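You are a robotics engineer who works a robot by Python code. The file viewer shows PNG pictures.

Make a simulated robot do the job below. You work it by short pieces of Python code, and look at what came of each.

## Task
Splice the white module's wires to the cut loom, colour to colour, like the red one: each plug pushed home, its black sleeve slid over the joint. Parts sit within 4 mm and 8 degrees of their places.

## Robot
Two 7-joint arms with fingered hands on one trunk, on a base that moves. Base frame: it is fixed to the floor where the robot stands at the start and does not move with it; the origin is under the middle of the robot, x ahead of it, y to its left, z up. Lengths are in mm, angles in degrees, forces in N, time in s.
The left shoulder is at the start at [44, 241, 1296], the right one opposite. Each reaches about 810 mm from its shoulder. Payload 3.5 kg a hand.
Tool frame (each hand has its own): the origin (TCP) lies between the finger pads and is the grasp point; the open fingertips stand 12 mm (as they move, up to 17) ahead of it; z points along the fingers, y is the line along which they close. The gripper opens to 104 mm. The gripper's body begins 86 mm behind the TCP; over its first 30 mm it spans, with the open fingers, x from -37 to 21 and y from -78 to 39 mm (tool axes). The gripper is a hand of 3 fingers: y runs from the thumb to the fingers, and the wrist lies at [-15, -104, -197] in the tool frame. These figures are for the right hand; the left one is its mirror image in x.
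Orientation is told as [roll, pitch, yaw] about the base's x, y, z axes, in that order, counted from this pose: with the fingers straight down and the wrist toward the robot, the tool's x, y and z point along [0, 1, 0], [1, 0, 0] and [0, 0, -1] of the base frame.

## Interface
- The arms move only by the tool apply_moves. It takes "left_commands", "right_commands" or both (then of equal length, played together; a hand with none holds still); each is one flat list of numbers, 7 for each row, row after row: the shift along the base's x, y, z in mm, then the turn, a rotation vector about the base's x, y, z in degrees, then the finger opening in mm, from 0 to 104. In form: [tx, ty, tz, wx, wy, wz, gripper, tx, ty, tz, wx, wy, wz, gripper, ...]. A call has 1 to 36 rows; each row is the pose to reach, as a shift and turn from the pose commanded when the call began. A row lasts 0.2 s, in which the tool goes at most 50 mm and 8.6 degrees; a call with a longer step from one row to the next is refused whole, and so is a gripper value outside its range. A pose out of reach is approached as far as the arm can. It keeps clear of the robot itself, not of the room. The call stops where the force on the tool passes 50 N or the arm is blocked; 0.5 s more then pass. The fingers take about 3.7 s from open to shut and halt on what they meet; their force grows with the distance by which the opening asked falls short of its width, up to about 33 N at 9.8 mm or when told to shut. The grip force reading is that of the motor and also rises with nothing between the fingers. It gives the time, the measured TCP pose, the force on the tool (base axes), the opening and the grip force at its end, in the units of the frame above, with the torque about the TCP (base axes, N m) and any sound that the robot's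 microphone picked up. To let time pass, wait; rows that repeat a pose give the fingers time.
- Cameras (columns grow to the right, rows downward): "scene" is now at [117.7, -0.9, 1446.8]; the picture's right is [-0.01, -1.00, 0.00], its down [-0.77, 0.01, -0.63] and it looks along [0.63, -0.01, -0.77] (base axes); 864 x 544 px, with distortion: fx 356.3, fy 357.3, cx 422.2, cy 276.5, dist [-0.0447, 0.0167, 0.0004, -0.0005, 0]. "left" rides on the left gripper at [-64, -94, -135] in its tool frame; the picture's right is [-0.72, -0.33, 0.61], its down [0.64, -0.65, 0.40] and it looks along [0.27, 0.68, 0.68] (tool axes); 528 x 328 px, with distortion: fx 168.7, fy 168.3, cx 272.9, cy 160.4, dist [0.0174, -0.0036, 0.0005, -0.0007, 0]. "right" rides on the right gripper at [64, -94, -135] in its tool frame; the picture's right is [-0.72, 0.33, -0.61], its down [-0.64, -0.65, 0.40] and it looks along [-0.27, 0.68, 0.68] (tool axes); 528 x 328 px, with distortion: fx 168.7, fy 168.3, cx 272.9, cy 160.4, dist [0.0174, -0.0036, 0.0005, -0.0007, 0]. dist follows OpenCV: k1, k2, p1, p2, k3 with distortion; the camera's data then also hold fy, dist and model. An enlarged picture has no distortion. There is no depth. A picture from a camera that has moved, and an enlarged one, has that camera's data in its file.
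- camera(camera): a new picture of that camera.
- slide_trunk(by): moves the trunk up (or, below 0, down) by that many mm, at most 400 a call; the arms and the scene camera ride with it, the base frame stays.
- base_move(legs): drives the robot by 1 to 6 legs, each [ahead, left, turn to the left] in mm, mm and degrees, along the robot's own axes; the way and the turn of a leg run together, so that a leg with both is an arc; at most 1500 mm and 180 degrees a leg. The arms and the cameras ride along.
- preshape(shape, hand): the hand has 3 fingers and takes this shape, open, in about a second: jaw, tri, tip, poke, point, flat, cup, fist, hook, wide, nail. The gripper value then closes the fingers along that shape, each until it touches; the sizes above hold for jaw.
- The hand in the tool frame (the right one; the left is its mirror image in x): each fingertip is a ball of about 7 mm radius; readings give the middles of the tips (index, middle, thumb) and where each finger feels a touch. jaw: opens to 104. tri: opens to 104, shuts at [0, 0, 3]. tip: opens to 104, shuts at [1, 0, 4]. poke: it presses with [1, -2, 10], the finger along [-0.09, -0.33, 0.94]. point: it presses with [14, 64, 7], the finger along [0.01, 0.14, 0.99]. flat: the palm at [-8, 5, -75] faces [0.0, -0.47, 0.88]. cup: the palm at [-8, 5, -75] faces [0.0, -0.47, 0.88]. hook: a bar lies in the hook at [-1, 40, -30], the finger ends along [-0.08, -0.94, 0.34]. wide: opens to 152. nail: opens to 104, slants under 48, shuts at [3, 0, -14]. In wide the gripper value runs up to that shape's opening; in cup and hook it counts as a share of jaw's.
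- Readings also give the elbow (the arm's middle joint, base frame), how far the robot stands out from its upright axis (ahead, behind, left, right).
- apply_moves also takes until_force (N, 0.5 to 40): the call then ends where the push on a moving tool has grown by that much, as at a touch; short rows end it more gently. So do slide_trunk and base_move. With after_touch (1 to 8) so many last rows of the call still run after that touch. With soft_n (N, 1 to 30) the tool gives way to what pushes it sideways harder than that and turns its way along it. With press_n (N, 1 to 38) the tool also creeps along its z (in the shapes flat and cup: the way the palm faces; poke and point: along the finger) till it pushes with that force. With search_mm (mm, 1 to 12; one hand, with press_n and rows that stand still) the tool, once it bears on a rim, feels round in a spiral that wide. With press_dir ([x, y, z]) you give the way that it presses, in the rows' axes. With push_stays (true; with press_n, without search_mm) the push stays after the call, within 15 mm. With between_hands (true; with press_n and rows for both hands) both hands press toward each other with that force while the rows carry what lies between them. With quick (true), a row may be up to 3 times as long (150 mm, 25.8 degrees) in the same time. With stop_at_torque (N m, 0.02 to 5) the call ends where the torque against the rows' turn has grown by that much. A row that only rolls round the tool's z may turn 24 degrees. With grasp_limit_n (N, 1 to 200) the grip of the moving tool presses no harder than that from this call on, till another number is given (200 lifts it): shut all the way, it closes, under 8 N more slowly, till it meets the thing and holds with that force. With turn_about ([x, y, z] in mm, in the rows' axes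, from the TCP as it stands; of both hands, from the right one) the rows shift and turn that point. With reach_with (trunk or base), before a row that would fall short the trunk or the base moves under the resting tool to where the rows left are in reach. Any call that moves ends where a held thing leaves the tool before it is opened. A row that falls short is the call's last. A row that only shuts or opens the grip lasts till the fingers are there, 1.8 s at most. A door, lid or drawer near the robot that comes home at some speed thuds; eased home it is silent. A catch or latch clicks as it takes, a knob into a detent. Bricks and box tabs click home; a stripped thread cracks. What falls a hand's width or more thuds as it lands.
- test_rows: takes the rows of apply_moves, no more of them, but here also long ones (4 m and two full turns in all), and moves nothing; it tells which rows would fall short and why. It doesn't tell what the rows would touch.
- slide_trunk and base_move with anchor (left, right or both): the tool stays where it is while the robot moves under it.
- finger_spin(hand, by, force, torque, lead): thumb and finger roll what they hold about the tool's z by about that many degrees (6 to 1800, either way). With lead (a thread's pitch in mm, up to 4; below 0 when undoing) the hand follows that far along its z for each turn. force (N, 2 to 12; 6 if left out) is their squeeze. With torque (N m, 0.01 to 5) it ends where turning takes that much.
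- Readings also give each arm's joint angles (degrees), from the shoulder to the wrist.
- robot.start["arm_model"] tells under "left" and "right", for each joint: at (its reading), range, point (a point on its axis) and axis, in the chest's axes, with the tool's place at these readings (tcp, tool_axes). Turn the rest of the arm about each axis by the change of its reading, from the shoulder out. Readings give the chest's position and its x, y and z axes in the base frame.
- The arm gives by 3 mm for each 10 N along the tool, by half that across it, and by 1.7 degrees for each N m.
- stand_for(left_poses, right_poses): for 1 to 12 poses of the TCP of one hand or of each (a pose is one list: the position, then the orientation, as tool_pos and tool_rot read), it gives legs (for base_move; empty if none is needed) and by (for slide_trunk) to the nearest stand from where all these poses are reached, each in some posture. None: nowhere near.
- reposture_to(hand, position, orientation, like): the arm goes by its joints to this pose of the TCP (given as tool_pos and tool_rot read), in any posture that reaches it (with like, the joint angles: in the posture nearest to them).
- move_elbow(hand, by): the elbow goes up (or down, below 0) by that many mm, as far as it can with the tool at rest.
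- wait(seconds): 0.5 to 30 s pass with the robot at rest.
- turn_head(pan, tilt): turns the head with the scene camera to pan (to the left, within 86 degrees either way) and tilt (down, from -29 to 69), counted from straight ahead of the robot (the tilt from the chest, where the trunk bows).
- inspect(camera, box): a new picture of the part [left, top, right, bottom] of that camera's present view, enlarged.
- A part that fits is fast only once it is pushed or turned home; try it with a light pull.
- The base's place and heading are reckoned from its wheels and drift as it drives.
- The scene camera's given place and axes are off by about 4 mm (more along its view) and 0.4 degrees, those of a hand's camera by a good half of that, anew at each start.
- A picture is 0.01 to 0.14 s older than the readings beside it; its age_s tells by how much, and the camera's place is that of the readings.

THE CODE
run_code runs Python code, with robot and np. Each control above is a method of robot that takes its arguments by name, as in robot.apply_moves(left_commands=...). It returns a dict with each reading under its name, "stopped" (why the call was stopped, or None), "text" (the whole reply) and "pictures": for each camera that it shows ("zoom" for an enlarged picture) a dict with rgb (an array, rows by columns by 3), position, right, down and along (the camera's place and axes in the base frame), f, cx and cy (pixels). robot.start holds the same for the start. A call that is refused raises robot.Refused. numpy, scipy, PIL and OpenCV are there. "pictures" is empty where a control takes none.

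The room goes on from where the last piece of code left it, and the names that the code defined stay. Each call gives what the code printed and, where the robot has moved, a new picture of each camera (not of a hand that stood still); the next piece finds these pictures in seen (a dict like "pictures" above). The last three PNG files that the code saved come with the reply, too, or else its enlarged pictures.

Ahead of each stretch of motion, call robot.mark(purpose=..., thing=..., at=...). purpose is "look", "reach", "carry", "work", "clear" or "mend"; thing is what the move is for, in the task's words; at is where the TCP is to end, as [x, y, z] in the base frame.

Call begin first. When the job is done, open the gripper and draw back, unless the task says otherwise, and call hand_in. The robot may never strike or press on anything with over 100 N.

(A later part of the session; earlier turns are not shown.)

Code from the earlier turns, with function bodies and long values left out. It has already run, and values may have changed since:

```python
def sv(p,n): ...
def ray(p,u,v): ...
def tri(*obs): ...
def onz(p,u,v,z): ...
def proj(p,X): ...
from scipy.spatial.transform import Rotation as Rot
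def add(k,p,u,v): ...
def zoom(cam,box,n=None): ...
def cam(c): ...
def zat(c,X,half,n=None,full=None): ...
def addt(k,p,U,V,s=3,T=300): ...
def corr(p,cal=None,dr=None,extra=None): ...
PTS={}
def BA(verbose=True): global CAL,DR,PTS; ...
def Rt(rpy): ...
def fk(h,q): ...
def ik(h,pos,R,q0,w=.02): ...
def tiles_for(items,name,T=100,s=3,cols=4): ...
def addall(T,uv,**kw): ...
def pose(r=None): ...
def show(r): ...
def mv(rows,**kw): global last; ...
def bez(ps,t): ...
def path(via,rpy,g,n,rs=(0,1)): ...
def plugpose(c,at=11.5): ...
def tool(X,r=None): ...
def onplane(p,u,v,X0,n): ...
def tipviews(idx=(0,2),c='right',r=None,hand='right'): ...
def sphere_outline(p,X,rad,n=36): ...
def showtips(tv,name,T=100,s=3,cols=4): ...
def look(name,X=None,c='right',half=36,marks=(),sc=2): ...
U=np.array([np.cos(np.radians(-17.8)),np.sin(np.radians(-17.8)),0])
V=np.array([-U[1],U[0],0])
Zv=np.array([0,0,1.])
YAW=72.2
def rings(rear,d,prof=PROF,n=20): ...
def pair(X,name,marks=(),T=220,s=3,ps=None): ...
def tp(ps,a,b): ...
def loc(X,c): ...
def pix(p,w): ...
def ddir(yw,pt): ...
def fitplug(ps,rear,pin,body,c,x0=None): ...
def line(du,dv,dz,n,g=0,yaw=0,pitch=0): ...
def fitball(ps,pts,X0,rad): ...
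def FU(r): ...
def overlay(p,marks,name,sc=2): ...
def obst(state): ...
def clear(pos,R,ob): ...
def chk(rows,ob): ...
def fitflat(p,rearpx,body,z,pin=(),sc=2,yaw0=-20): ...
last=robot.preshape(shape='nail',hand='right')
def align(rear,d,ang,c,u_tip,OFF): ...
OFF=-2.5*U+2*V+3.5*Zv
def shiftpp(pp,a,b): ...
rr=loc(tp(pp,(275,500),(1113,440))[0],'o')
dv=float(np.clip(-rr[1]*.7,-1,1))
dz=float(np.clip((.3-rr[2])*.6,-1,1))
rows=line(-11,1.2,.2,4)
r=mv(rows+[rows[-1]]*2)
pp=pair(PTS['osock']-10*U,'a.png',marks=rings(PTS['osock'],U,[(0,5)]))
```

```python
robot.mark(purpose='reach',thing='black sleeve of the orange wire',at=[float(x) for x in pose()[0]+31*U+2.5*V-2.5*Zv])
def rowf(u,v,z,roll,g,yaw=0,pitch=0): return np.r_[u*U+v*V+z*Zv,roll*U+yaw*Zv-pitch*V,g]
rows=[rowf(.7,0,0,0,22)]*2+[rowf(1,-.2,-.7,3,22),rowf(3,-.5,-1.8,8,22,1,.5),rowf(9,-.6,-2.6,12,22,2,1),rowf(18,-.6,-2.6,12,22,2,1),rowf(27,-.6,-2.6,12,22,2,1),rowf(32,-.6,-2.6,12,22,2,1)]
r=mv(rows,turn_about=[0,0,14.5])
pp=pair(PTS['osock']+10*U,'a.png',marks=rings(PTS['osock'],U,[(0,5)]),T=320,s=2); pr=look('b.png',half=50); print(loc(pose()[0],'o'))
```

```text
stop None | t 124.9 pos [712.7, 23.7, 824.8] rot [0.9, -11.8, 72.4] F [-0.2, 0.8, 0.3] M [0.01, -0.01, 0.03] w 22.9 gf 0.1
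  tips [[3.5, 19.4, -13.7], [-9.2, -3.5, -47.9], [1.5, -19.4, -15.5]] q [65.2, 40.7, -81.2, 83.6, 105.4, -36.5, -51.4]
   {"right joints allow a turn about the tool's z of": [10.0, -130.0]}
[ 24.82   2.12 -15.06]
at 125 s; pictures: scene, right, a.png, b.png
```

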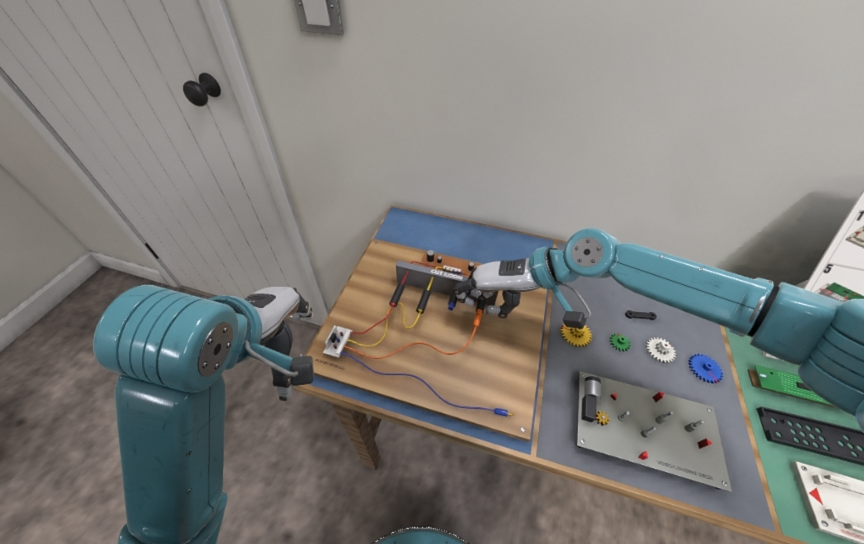

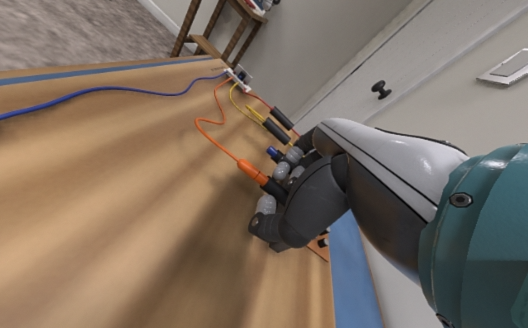

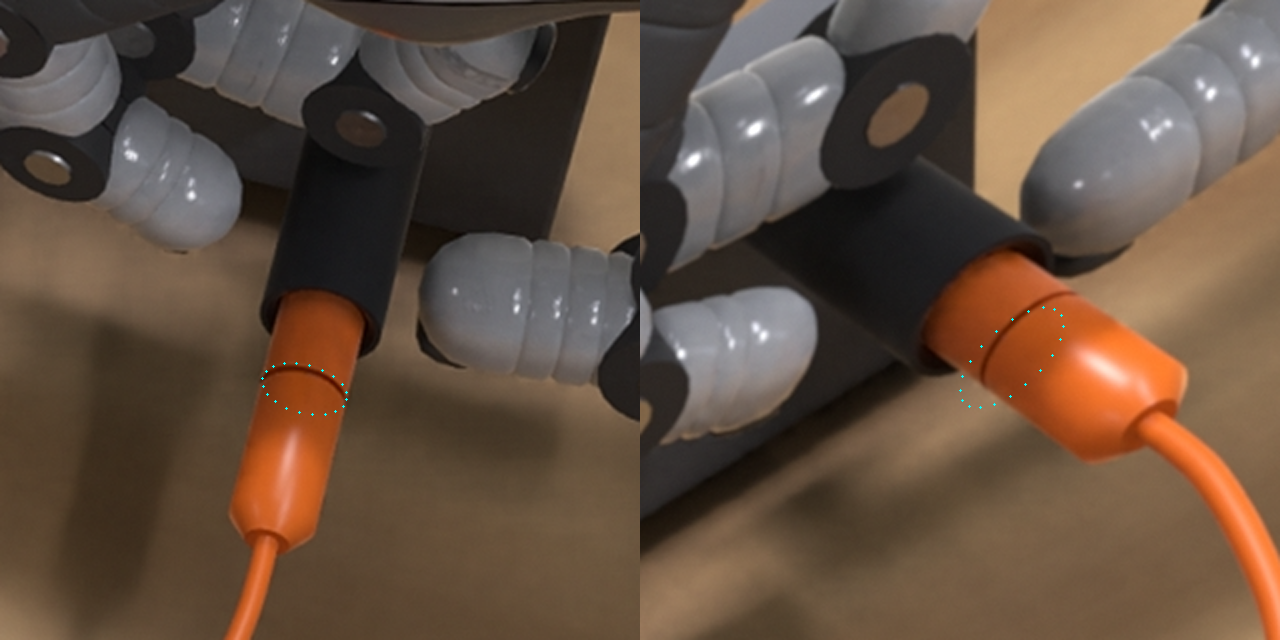

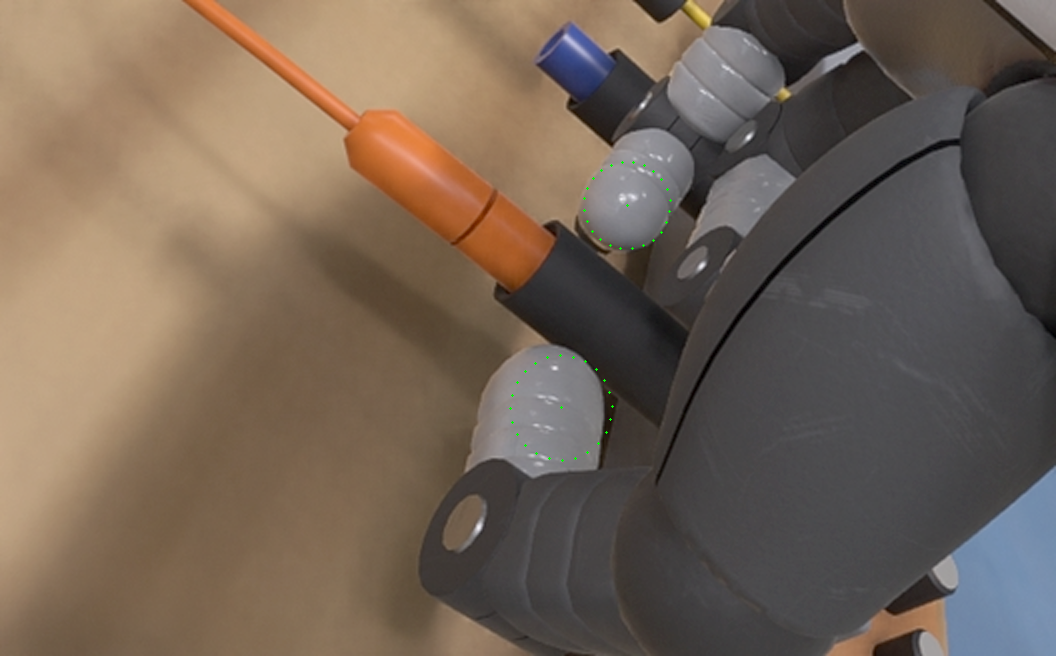

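```python
shiftpp(pp,(0,2),(22,-18))
B=[]
for nm,sg,pts in (('index',1,[[(242,195),(236,222),(215,244),(185,250),(233,165),(210,142)],[(817,330),(810,303),(785,287),(808,365),(785,398)]]),('thumb',-1,[[(419,298),(426,265),(450,241),(480,233),(426,330),(450,360)],[(1021,212),(1028,175),(1055,130),(1030,240),(1065,257)]])):
    x,f=fitball(pp,pts,PTS['osock']+21*U+sg*20*V+sg*3*Zv,7); B.append(loc(x[:3],'o')); print(nm,B[-1],x[3],f.std())
m=np.mean(B,0); print(m)
dv=float(np.clip(.8-m[1],-2,2)); dz=float(np.clip(.5-m[2],-2.5,2.5))
r=mv(line(0,dv,dz,1,g=0)*3,grasp_limit_n=10); print(FU(r))
robot.mark(purpose='work',thing='black sleeve of the orange wire',at=[float(x) for x in pose()[0]-31*U])
r=mv(line(-31,0,0,9),until_force=6); print(FU(r))
pp=pair(PTS['osock']-0*U,'a.png',marks=rings(PTS['osock'],U,[(-22.5,7),(22,7)]),T=320,s=2)
pr=look('b.png',half=50); print(loc(pose()[0],'o'))
p=zat('scene',(PTS['brear']+PTS['btip'])/2,45,full=corr(cam('scene')))
overlay(p,rings(PTS['brear'],plugpose('b')[2]),'c.png',1)
```

```text
index [20.69 19.36  3.88] 6.854204827578585 0.11144661120594195
thumb [ 20.62 -18.13  -2.42] 8.142354216099553 0.14517382065616882
[20.65  0.61  0.73]
stop None | t 126.8 pos [712.8, 23.5, 824.9] rot [0.8, -11.8, 72.4] F [0.9, 0.2, 0.6] M [0.01, -0.02, 0.01] w 8.7 gf 10.1
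  tips [[2.6, 10.5, -14.2], [-9.6, -4.8, -56.6], [3.3, -12.9, -15.5]] q [65.3, 40.8, -81.3, 83.7, 105.2, -36.4, -51.2]
   {'left_mean force': [-0.09, -0.15, -0.3], 'right_mean force': [0.65, 0.61, 0.3], 'right_touch': [[2.8, 5.5, -12.8], None, [4.1, -8.2, -15.1]], "right joints allow a turn about the tool's z of": [10.0, -130.0]}
[0.43 0.78 0.3 ]
stop None | t 129.0 pos [684.1, 31.2, 825.0] rot [0.9, -12.0, 72.3] F [1.3, 0.9, 0.8] M [0.01, 0.06, 0.01] w 8.6 gf 9.7
  tips [[2.6, 11.2, -14.3], [-8.6, -2.4, -58.7], [3.3, -12.9, -15.5]] q [66.4, 43.7, -85.9, 91.9, 100.0, -31.5, -43.3]
   {'right_touch': [[2.0, 6.3, -13.3], None, [3.2, -8.1, -14.8]], "right joints allow a turn about the tool's z of": [0.0, -150.0]}
[0.96 1.25 0.8 ]
[ -4.7    0.52 -14.86]
at 129 s; pictures: scene, right, a.png, b.png, c.png
```

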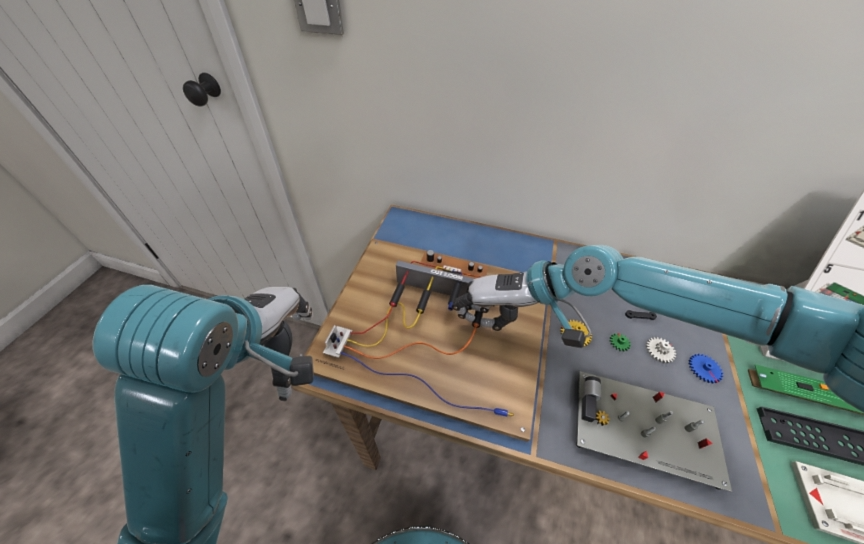

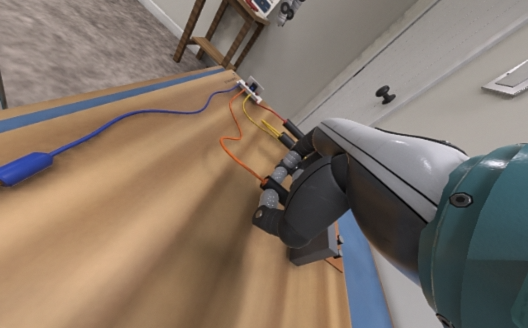

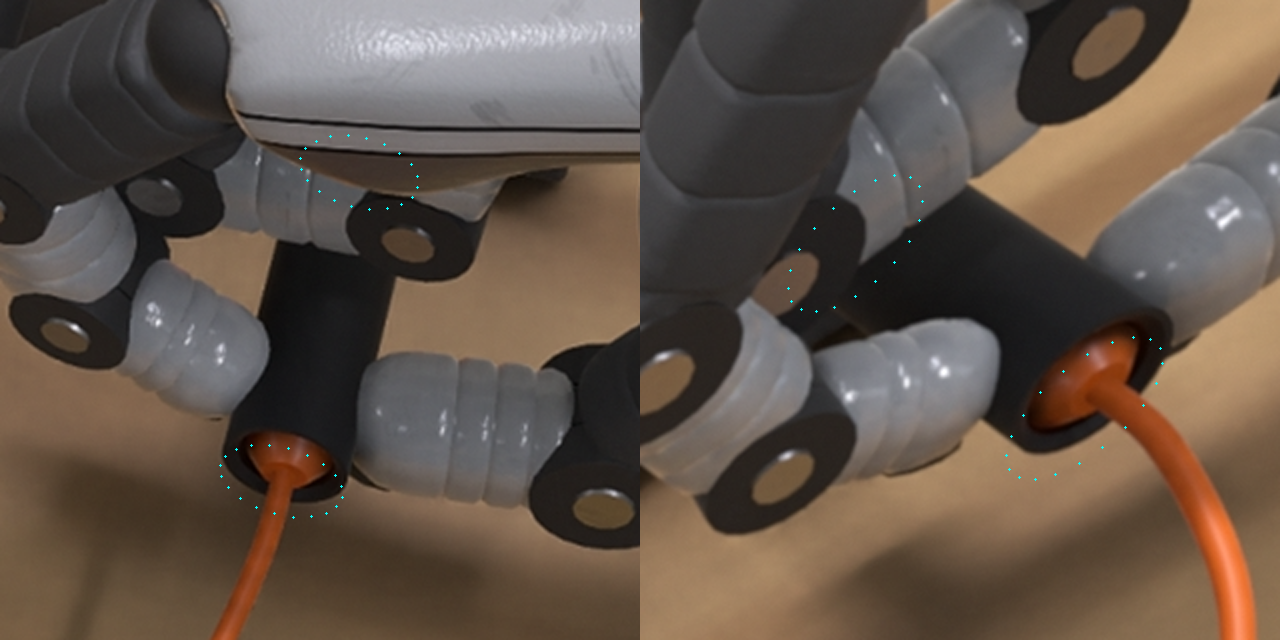

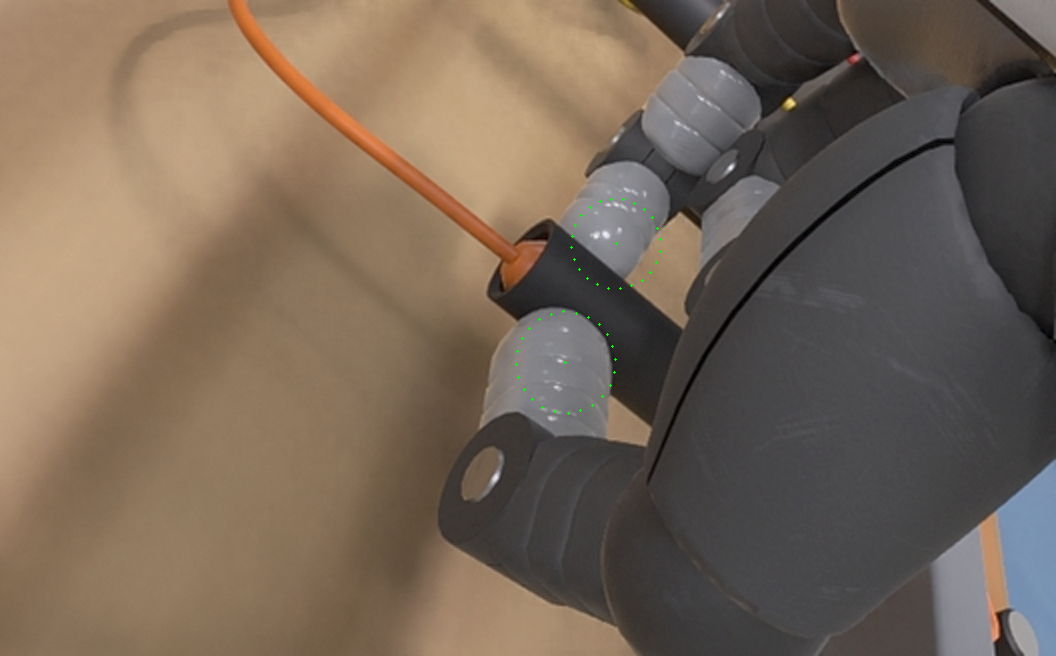

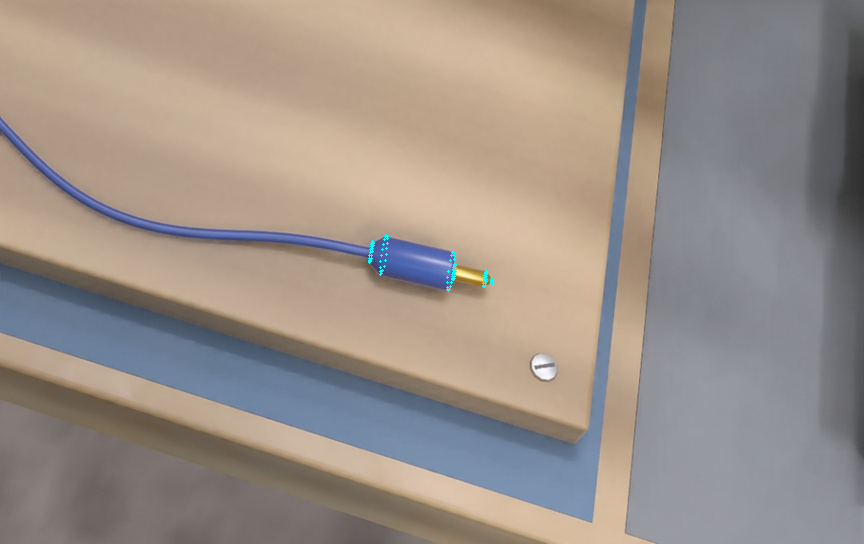

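```python
r=mv(line(-1.6,0,0,1))
pp=pair(PTS['osock']-0*U,'a.png',marks=rings(PTS['osock'],U,[(-22.5,7),(22,7)]),T=320,s=2)
g,yaw,d=plugpose('b',11); tgt=g+2.4*d; tgt[2]=798; bt=tgt.copy(); byaw=yaw
p0,_=pose()
def path2(via,rpys,g,n,ts):
    from scipy.spatial.transform import RotationSpline
    from scipy.interpolate import PchipInterpolator
    p0,Ra=pose(); f=PchipInterpolator(ts,np.array([last['right_tool_rot']]+list(rpys),float)); rows=[]
    for i in range(1,n+1):
        t=i/n; s=.5*t+.5*(3*t*t-2*t**3)
        rows.append(np.r_[bez([p0]+list(via),s)-p0,np.degrees(Rot.from_matrix(Rt(f(t))@Ra.T).as_rotvec()),g])
    return np.array(rows)
rows=path2([p0+[0,0,50]-6*V,p0+[-10,0,70],[tgt[0],tgt[1],865],[tgt[0],tgt[1],835],tgt],[[0,-6,69],[0,0,42],[0,0,yaw]],22,22,[0,.2,.45,1])
for w in rows: print(loc(p0+w[:3],'o'),w[3:6])
print(robot.test_rows(right_commands=[float(x) for x in rows.ravel()])['text'])
```

```text
stop None | t 129.5 pos [682.0, 32.3, 824.9] rot [0.9, -11.9, 72.4] F [1.8, -0.7, 0.5] M [-0.02, 0.04, -0.01] w 8.6 gf 10.2
  tips [[2.7, 9.8, -14.2], [-8.6, -2.4, -58.7], [3.3, -12.9, -15.5]] q [66.4, 43.9, -86.1, 92.5, 99.4, -31.3, -42.6]
   {'right_touch': [[2.8, 6.4, -13.1], None, [2.7, -8.0, -15.1]], "right joints allow a turn about the tool's z of": [0.0, -150.0]}
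[-7.12  0.2  -8.73] [-1.45  0.16 -0.28]
[-7.53 -0.64 -1.69] [-2.85  0.34 -0.93]
[-8.59 -1.69  5.67] [-4.17  0.59 -1.87]
[-10.75  -3.14  12.86] [-5.4   0.94 -3.03]
[-14.44  -5.24  19.42] [-6.58  1.44 -4.76]
[-20.04  -8.21  24.92] [-7.86  2.18 -8.5 ]
[-27.76 -12.22  29.  ] [ -9.07   3.13 -13.71]
[-37.59 -17.33  31.42] [-10.02   4.18 -19.66]
[-49.27 -23.45  32.05] [-10.56   5.15 -25.62]
[-62.28 -30.35  30.87] [-10.59   5.81 -30.86]
[-75.93 -37.67  28.  ] [-10.38   6.27 -35.62]
[-89.42 -44.98  23.62] [-10.16   6.72 -40.36]
[-101.99  -51.87   18.  ] [ -9.93   7.18 -45.08]
[-113.    -57.95   11.45] [ -9.68   7.62 -49.77]
[-121.99  -62.96    4.27] [ -9.42   8.06 -54.45]
[-128.81  -66.78   -3.24] [ -9.14   8.5  -59.09]
[-133.52  -69.44  -10.8 ] [ -8.86   8.93 -63.71]
[-136.44  -71.09  -18.16] [ -8.56   9.35 -68.3 ]
[-137.99  -71.97  -25.13] [ -8.25   9.76 -72.86]
[-138.65  -72.35  -31.51] [ -7.92  10.17 -77.38]
[-138.84  -72.46  -37.14] [ -7.59  10.58 -81.88]
[-138.86  -72.47  -41.86] [ -7.24  10.97 -86.33]
every row is in reach
right fingertips at the last pose, as now bent (base frame): [[545.0, 3.0, 811.0], [529.0, -5.0, 856.0], [523.0, 9.0, 813.0]]
at 130 s; pictures: scene, a.png
```

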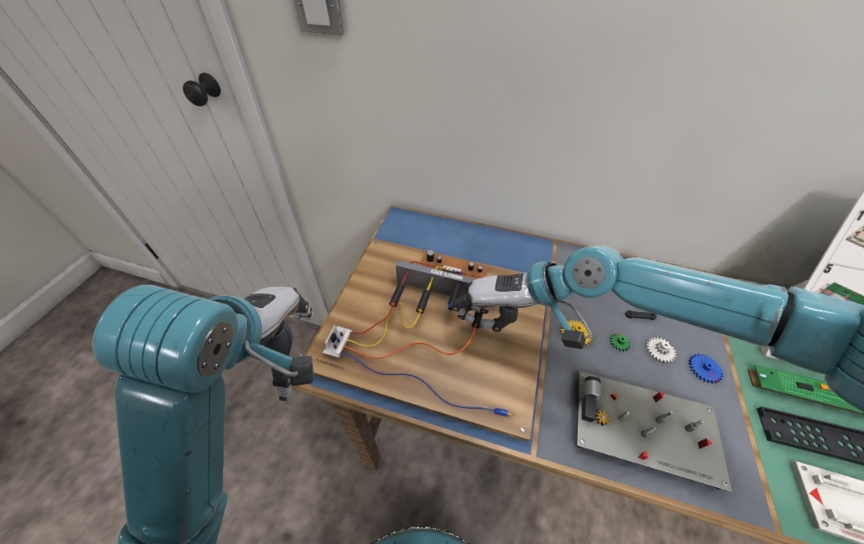

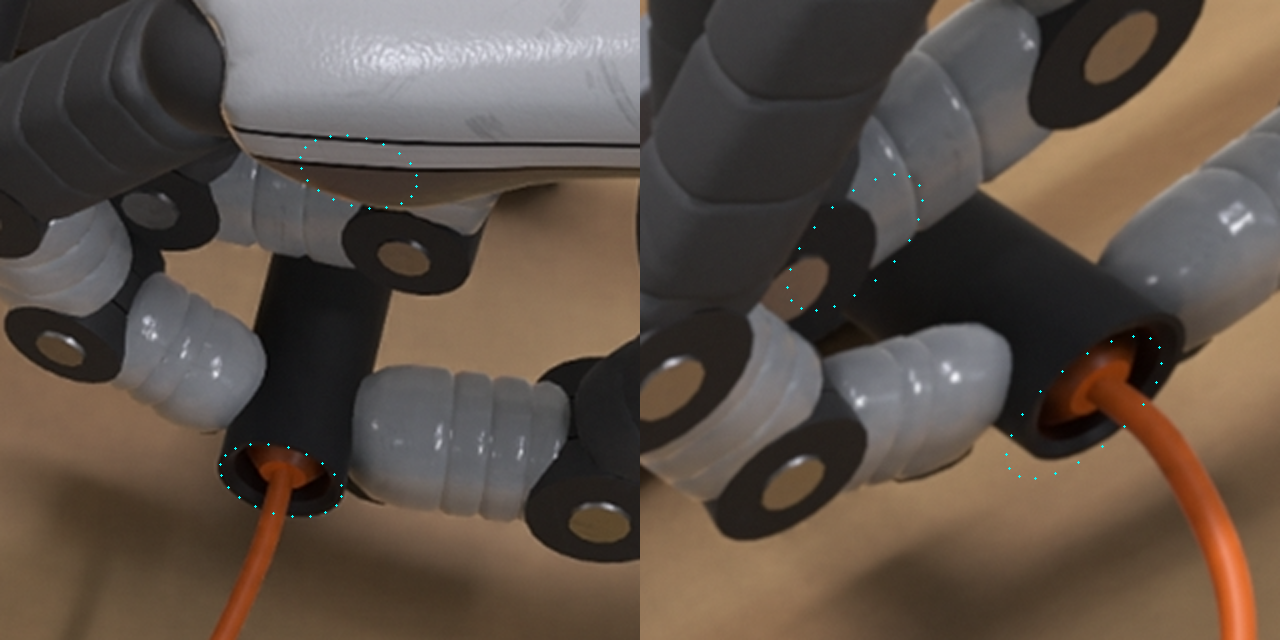

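```python
robot.mark(purpose='clear',thing='black sleeve of the orange wire',at=[float(x) for x in p0])
r=mv([[0,0,0,0,0,0,22]])
if r['right_width']>18 and r['right_finger_force']<2:
    robot.mark(purpose='reach',thing='blue plug',at=[float(bt[0]),float(bt[1]),788])
    r=mv(rows)
    pr=look('a.png',marks=rings(PTS['brear'],plugpose('b')[2]),half=45)
    print(tool(PTS['brear']),tool(PTS['btip']))
    zoom('scene',[375,245,515,345],'c.png')
```

```text
stop None | t 130.8 pos [683.6, 31.3, 823.7] rot [0.9, -11.9, 72.4] F [-0.4, 0.4, -0.4] M [0.0, 0.0, 0.01] w 22.6 gf 0.1
  tips [[2.4, 18.3, -14.1], [-8.8, -4.0, -48.8], [2.5, -19.3, -16.0]] q [66.3, 43.8, -86.0, 92.3, 99.5, -31.2, -42.9]
   {'left_mean force': [-0.08, -0.03, -0.03], 'right_mean force': [0.09, -0.33, 0.67], "right joints allow a turn about the tool's z of": [0.0, -150.0]}
stop None | t 135.6 pos [534.4, 1.7, 798.8] rot [0.0, 0.1, -14.4] F [-0.1, 0.4, 0.3] M [-0.01, 0.01, -0.01] w 22.8 gf 0.1
  tips [[1.6, 19.2, -14.3], [-9.0, -3.4, -47.7], [2.5, -19.3, -16.0]] q [42.5, 36.2, -87.0, 130.8, 0.6, -103.2, 99.3]
   {"right joints allow a turn about the tool's z of": [10.0, -100.0]}
[14.3  -0.65 -2.4 ] [-17.04  -0.53  -2.43]
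at 136 s; pictures: scene, right, a.png, c.png
```

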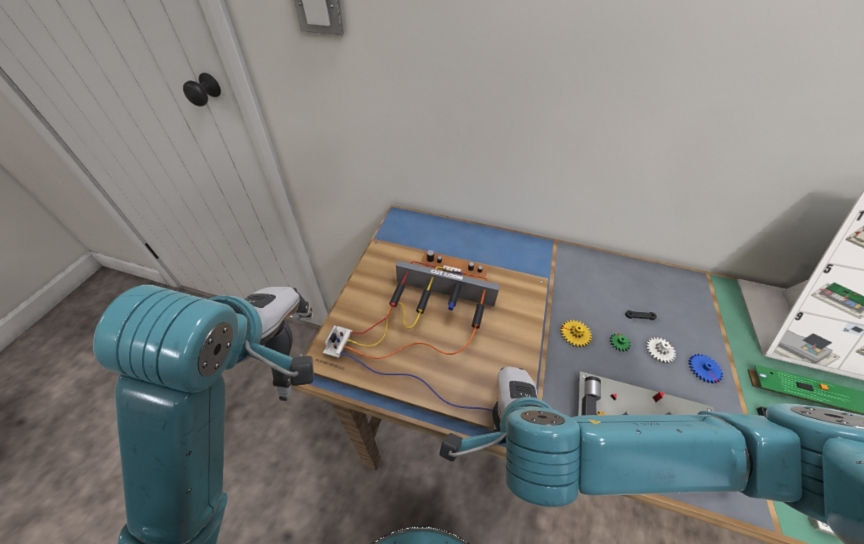

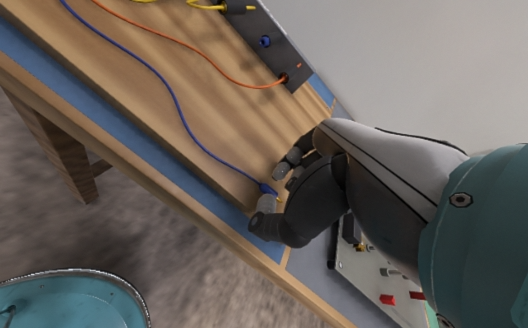

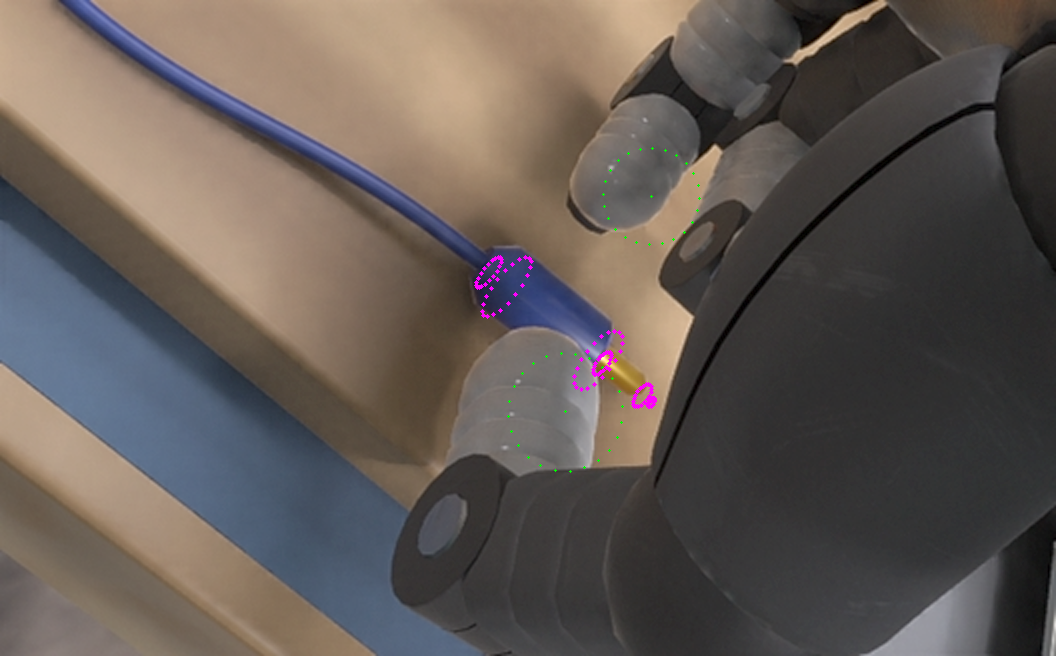

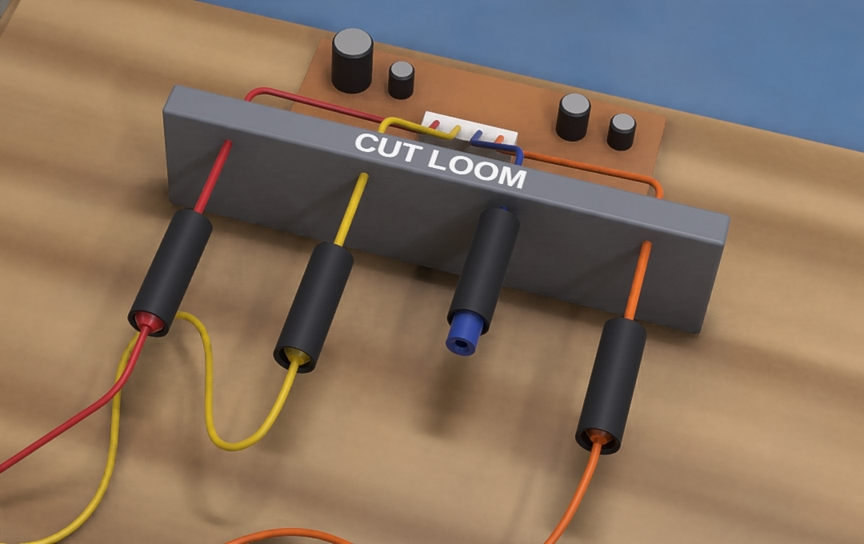

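```python
r=mv([[0,0,-z,0,0,0,22] for z in (3,6,8.5)],until_force=3)
r=mv([[0,0,0,0,0,0,22]]*5+[[0,0,0,0,0,0,0]]*3,press_n=3,grasp_limit_n=5)
pr=look('a.png',half=45)
if r['right_width']>4 and r.get('right_touch') and r['right_touch'][0] and r['right_touch'][2]:
    tgt=PTS['bsock']-20*U-1*V-15*Zv
    robot.mark(purpose='carry',thing='blue plug',at=[float(x) for x in tgt])
    r=mv([[0,0,3,0,0,0,0],[0,0,6,0,0,0,0]])
    r=mv([[0,0,z,0,0,0,0] for z in (1.5,3,5,7)],grasp_limit_n=20)
    pr=look('b.png',half=45)
```

```text
stop None | t 136.6 pos [535.2, 2.9, 789.4] rot [0.0, 0.1, -14.3] F [0.2, 0.1, 0.1] M [0.02, 0.01, 0.01] w 22.8 gf 0.0
  tips [[1.6, 19.2, -14.3], [-9.0, -3.4, -47.7], [2.5, -19.3, -16.0]] q [41.8, 36.2, -87.5, 129.3, -0.3, -101.7, 99.5]
   {"right joints allow a turn about the tool's z of": [40.0, -100.0]}
stop None | t 139.7 pos [534.6, 3.7, 786.1] rot [0.0, 0.0, -14.3] F [-0.7, -0.3, 3.1] M [0.0, -0.02, 0.03] w 6.8 gf 5.0
  tips [[3.9, 9.3, -15.5], [-8.1, -3.6, -56.7], [2.4, -12.1, -16.1]] q [41.5, 36.1, -87.6, 128.9, -0.7, -101.3, 99.5]
   {'left_mean force': [-0.12, 0.02, 0.14], 'right_mean force': [0.41, -0.2, 2.46], 'right_touch': [[3.8, 7.1, -9.1], None, [2.5, -6.0, -13.8]], "right joints allow a turn about the tool's z of": [20.0, -100.0]}
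stop None | t 140.4 pos [533.4, 3.3, 791.0] rot [0.0, 0.1, -14.3] F [-0.1, -0.4, 0.0] M [0.01, -0.03, 0.0] w 6.1 gf 5.0
  tips [[4.1, 8.6, -13.5], [-8.1, -3.6, -56.7], [2.4, -12.1, -16.1]] q [41.7, 36.2, -87.1, 129.8, -0.3, -102.2, 99.2]
   {'right_touch': [[2.8, 4.4, -13.7], None, [3.4, -6.1, -14.6]], "right joints allow a turn about the tool's z of": [20.0, -100.0]}
stop None | t 141.6 pos [534.9, 3.6, 798.7] rot [0.1, 0.1, -14.3] F [-1.0, 0.0, 0.1] M [0.0, -0.02, 0.05] w 4.8 gf 20.2
  tips [[3.3, 6.7, -14.2], [-8.0, -2.5, -57.7], [3.2, -10.1, -16.6]] q [42.0, 36.2, -86.5, 131.0, 0.4, -103.4, 98.7]
   {'right_touch': [[2.1, 3.0, -12.8], None, [2.7, -4.8, -13.6]], "right joints allow a turn about the tool's z of": [10.0, -100.0]}
at 142 s; pictures: scene, right, a.png, b.png
```

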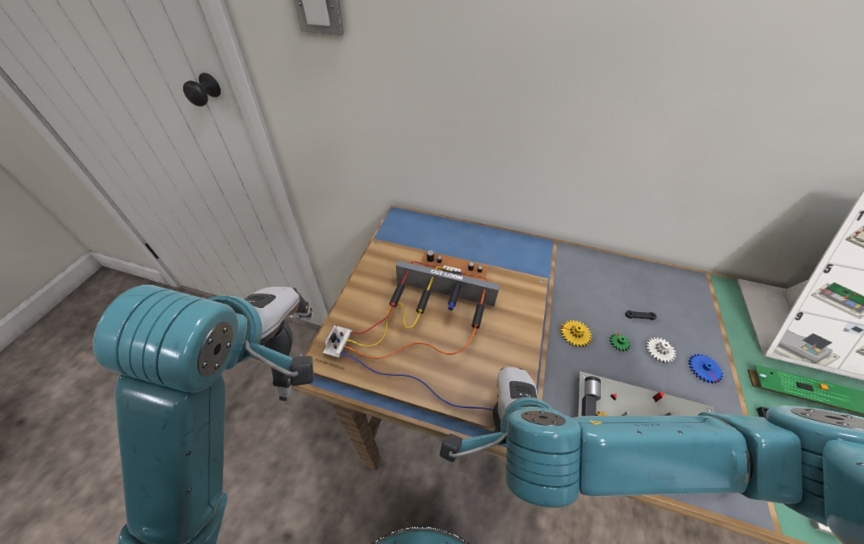

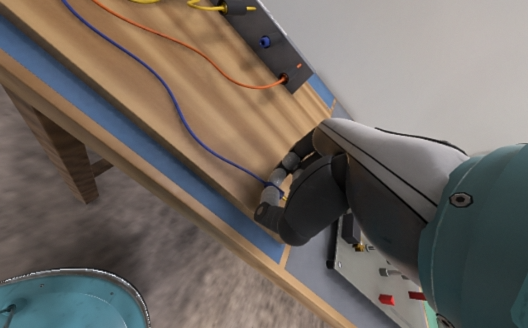

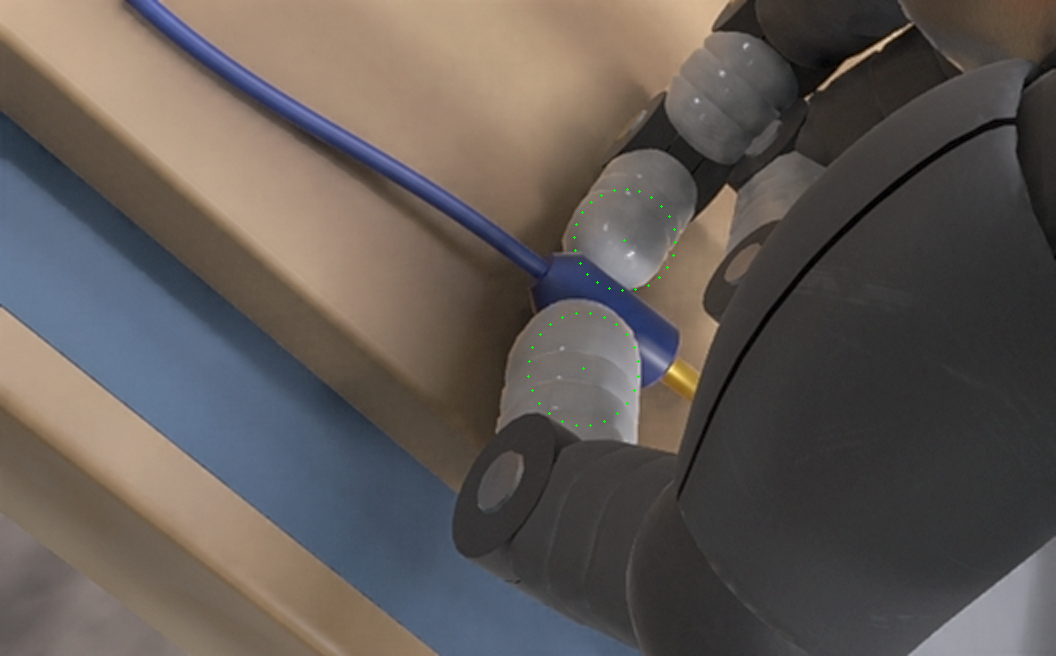

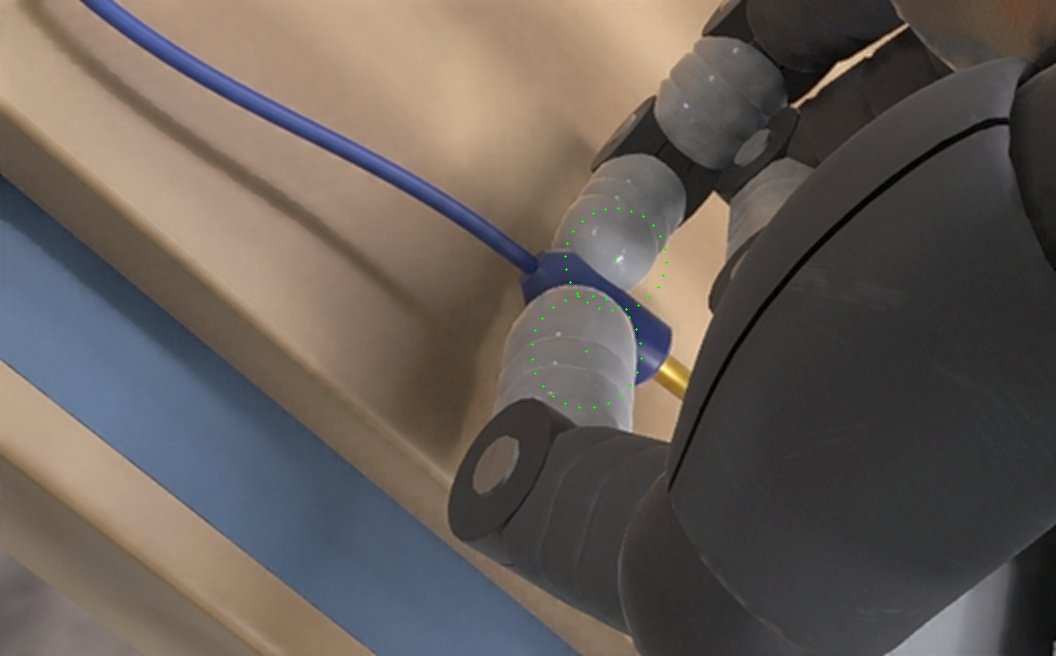

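```python
pref=pair(PTS['bsock']-16*U,'c.png',marks=rings(PTS['bsock'],U,[(0,5)]))
tgt=PTS['bsock']-25*U-2.4*V-14.3*Zv
p0,_=pose()
rows=path([p0+[0,0,45],p0+[25,50,75],tgt-30*U+32*Zv,tgt],[0,5,YAW],0,22,rs=(.05,.88))
for w in rows[-9:]: print(loc(p0+w[:3],'b'),w[3:6])
t=robot.test_rows(right_commands=[float(x) for x in rows.ravel()])['text']; print(t)
if t.startswith('every'):
    r=mv(rows)
    pp=pair(PTS['bsock']-16*U,'a.png',marks=rings(PTS['bsock'],U,[(0,5)])); pr=look('b.png',half=60)
```

```text
[-80.41 -34.37  14.07] [-2.03  3.5  64.77]
[-70.84 -26.06  11.77] [-2.19  3.78 69.91]
[-61.54 -18.92   8.67] [-2.34  4.03 74.64]
[-52.84 -13.09   4.98] [-2.47  4.26 78.88]
[-45.    -8.64   0.93] [-2.59  4.46 82.54]
[-38.24  -5.52  -3.25] [-2.68  4.62 85.55]
[-32.65  -3.6   -7.32] [-2.71  4.67 86.45]
[-28.26  -2.65 -11.07] [-2.71  4.67 86.45]
[-25.   -2.4 -14.3] [-2.71  4.67 86.45]
every row is in reach
right fingertips at the last pose, as now bent (base frame): [[678.0, 91.0, 838.0], [687.0, 81.0, 883.0], [673.0, 74.0, 842.0]]
stop None | t 146.4 pos [678.3, 81.4, 825.1] rot [-0.3, 4.9, 72.0] F [0.6, 0.0, -0.9] M [-0.03, 0.01, 0.05] w 4.2 gf 20.0
  tips [[3.3, 6.7, -14.2], [-8.1, -2.8, -58.8], [3.2, -10.1, -16.6]] q [74.5, 29.8, -91.0, 90.8, 75.7, -46.5, -11.6]
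   {'right_touch': [[3.5, 3.2, -11.6], None, [2.8, -5.9, -13.6]], "right joints allow a turn about the tool's z of": [190.0, -80.0]}
at 146 s; pictures: scene, right, c.png, a.png, b.png
```

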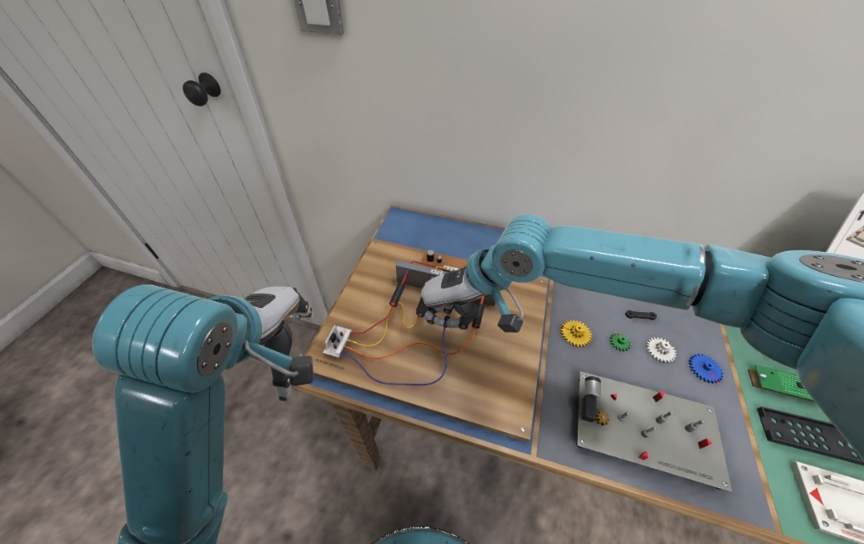

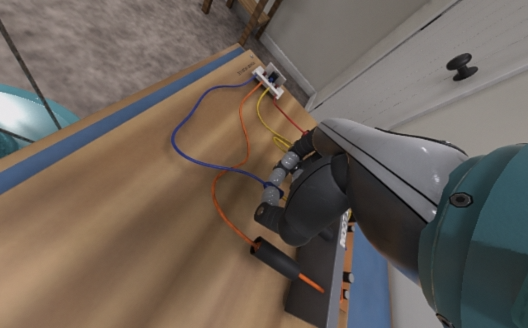

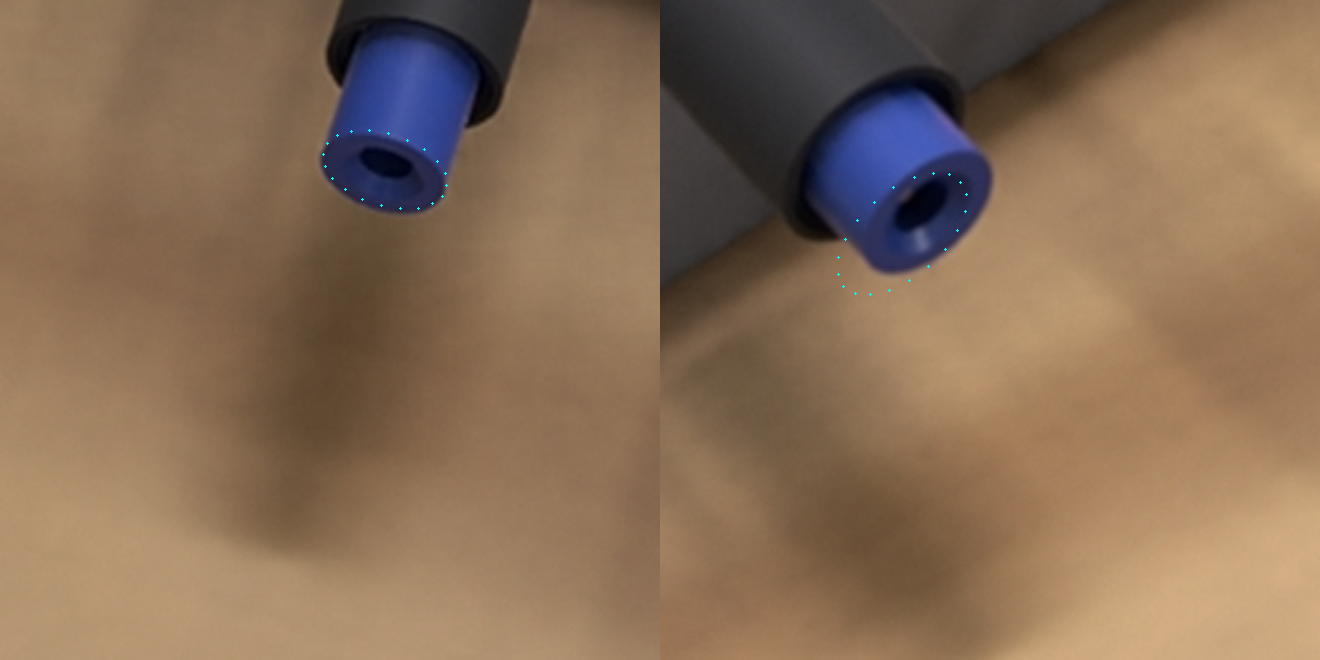

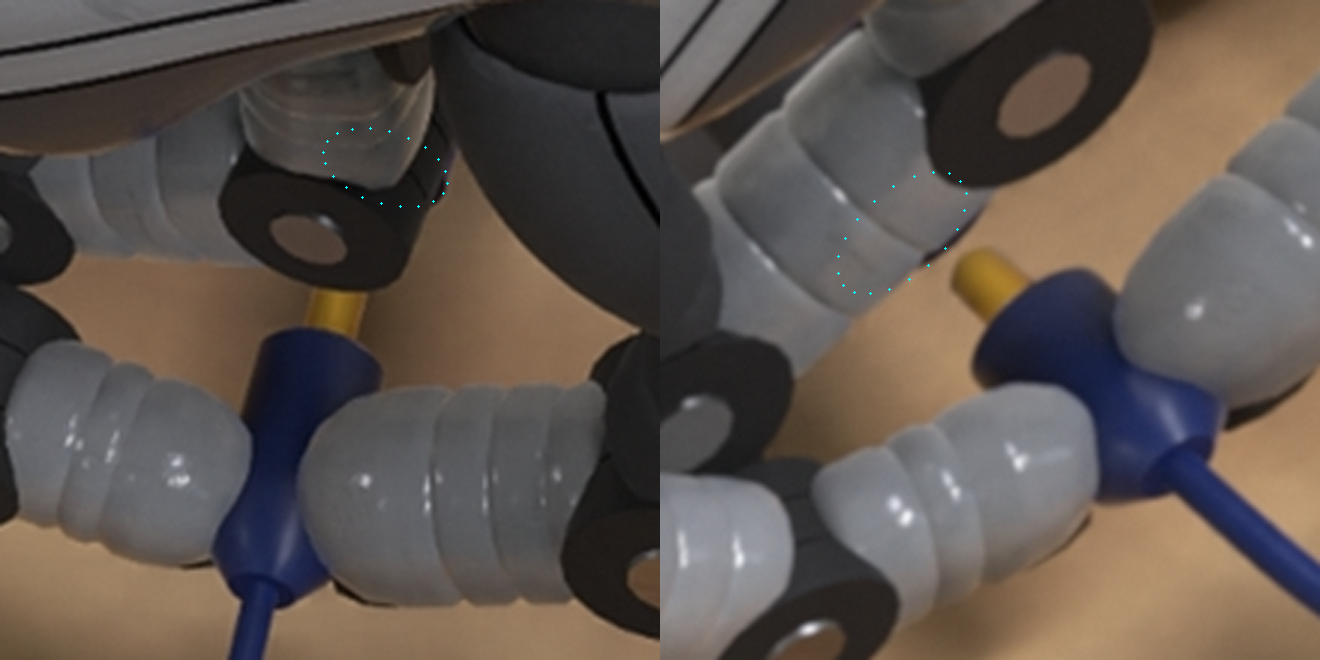

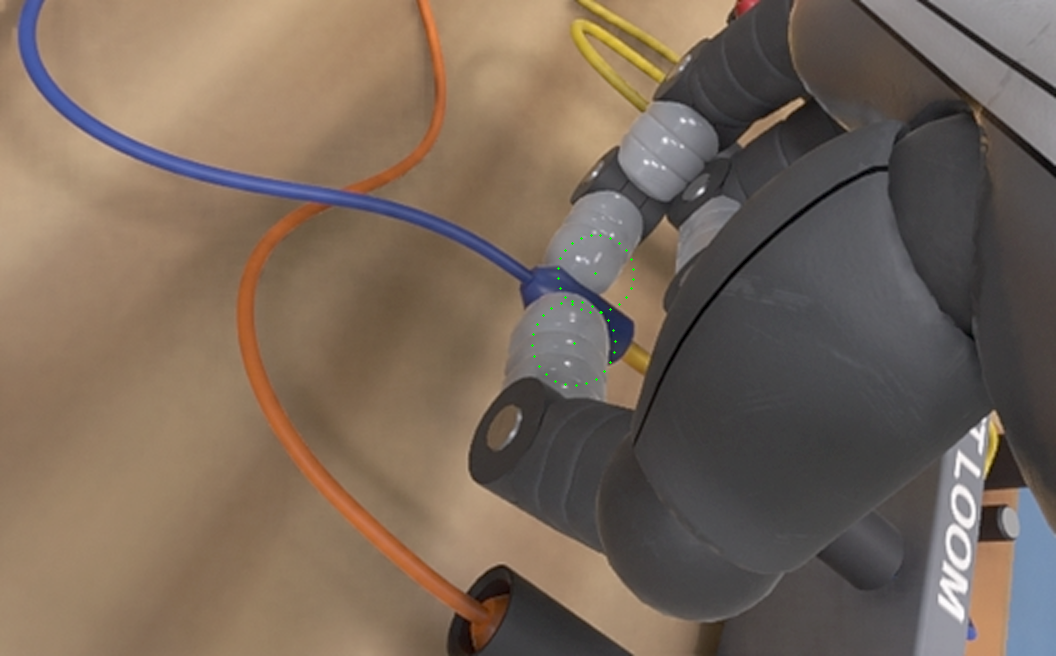

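```python
shiftpp(pp,(-1,4.5),(22,-24))
rear,d,ang=fitplug(pp,[(262,589),(1179,464)],[[(307,318),(313,295),(366,298),(359,330)],[(953,280),(980,315),(998,254),(1022,274),(964,254)]],[[(262,350),(247,398),(215,550),(381,380),(328,575),(315,329)],[(1223,412),(1105,503),(977,365),(1090,269),(1110,292)]],'b')
pair(PTS['bsock']-16*U,'a.png',marks=rings(rear,d)+rings(PTS['bsock'],U,[(0,5)]),ps=pp)
tgt,rpy=align(rear,d,ang,'b',-1.5,OFF); print(loc(tgt,'b')-loc(pose()[0],'b'),rpy)
```

```text
rear [-39.7   -0.85  -0.4 ] [0.39, 0.39]
res [-0.11  2.63  0.75  0.78  0.17  0.59 -0.47  0.11 -2.61 -1.02 -2.57  0.82 -0.79 -0.56 -0.39 -0.82 -0.54  0.03  0.21  0.3   0.56 -2.97  0.29 -1.13]
rear [-40.13  -0.83  -0.07] tip [-8.66  0.45  0.24] yaw,pitch [2.32 0.57]
[6.78 0.35 0.16] [ 0.27  4.92 69.73]
at 146 s; pictures: a.png
```

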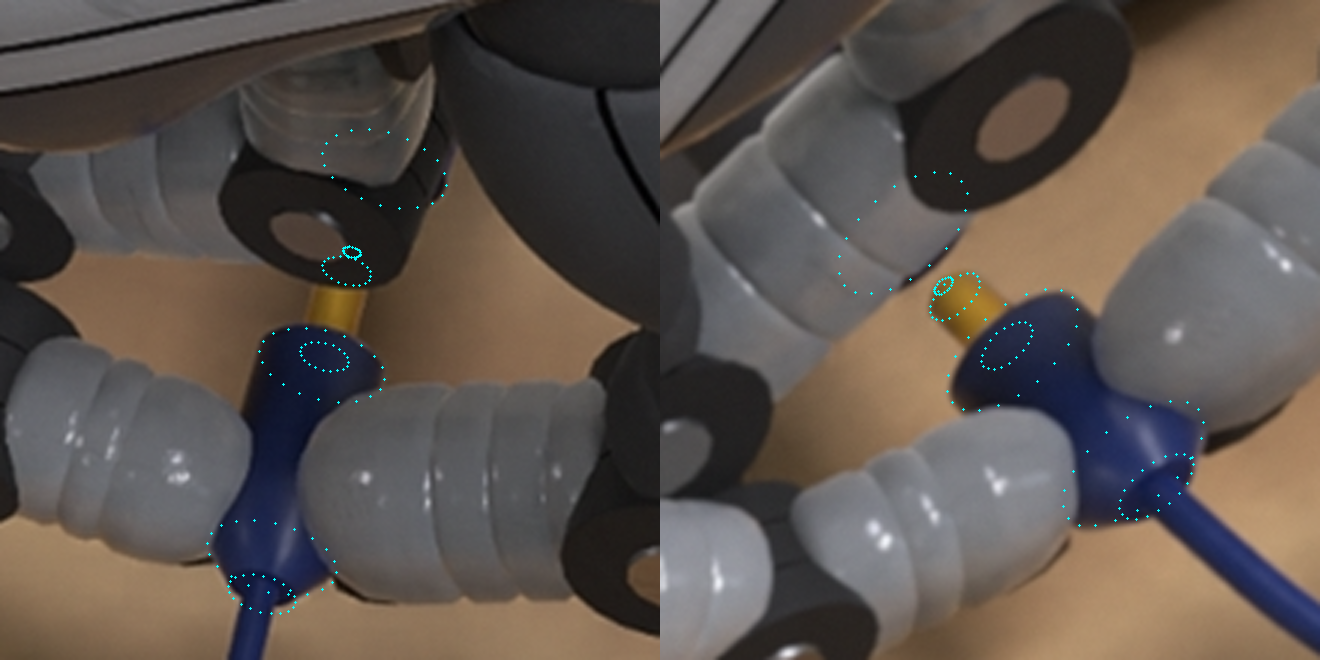

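```python
r=mv(line(7.5,.35,.1,3,yaw=-2.3,pitch=-.5),until_force=3)
pp=pair(PTS['bsock']-14*U,'a.png',marks=rings(PTS['bsock'],U,[(0,5)])); pr=look('b.png',half=60)
```

```text
stop None | t 147.4 pos [685.8, 79.1, 825.1] rot [0.3, 5.0, 70.0] F [-0.2, 0.2, 0.2] M [-0.02, 0.03, 0.03] w 4.2 gf 20.0
  tips [[3.3, 6.7, -14.2], [-8.1, -2.8, -58.8], [3.2, -10.1, -16.6]] q [74.5, 29.5, -90.6, 89.4, 76.0, -46.7, -10.8]
   {'right_touch': [[2.7, 3.1, -12.3], None, [3.1, -4.4, -13.5]], "right joints allow a turn about the tool's z of": [180.0, -80.0]}
at 147 s; pictures: scene, right, a.png, b.png
```

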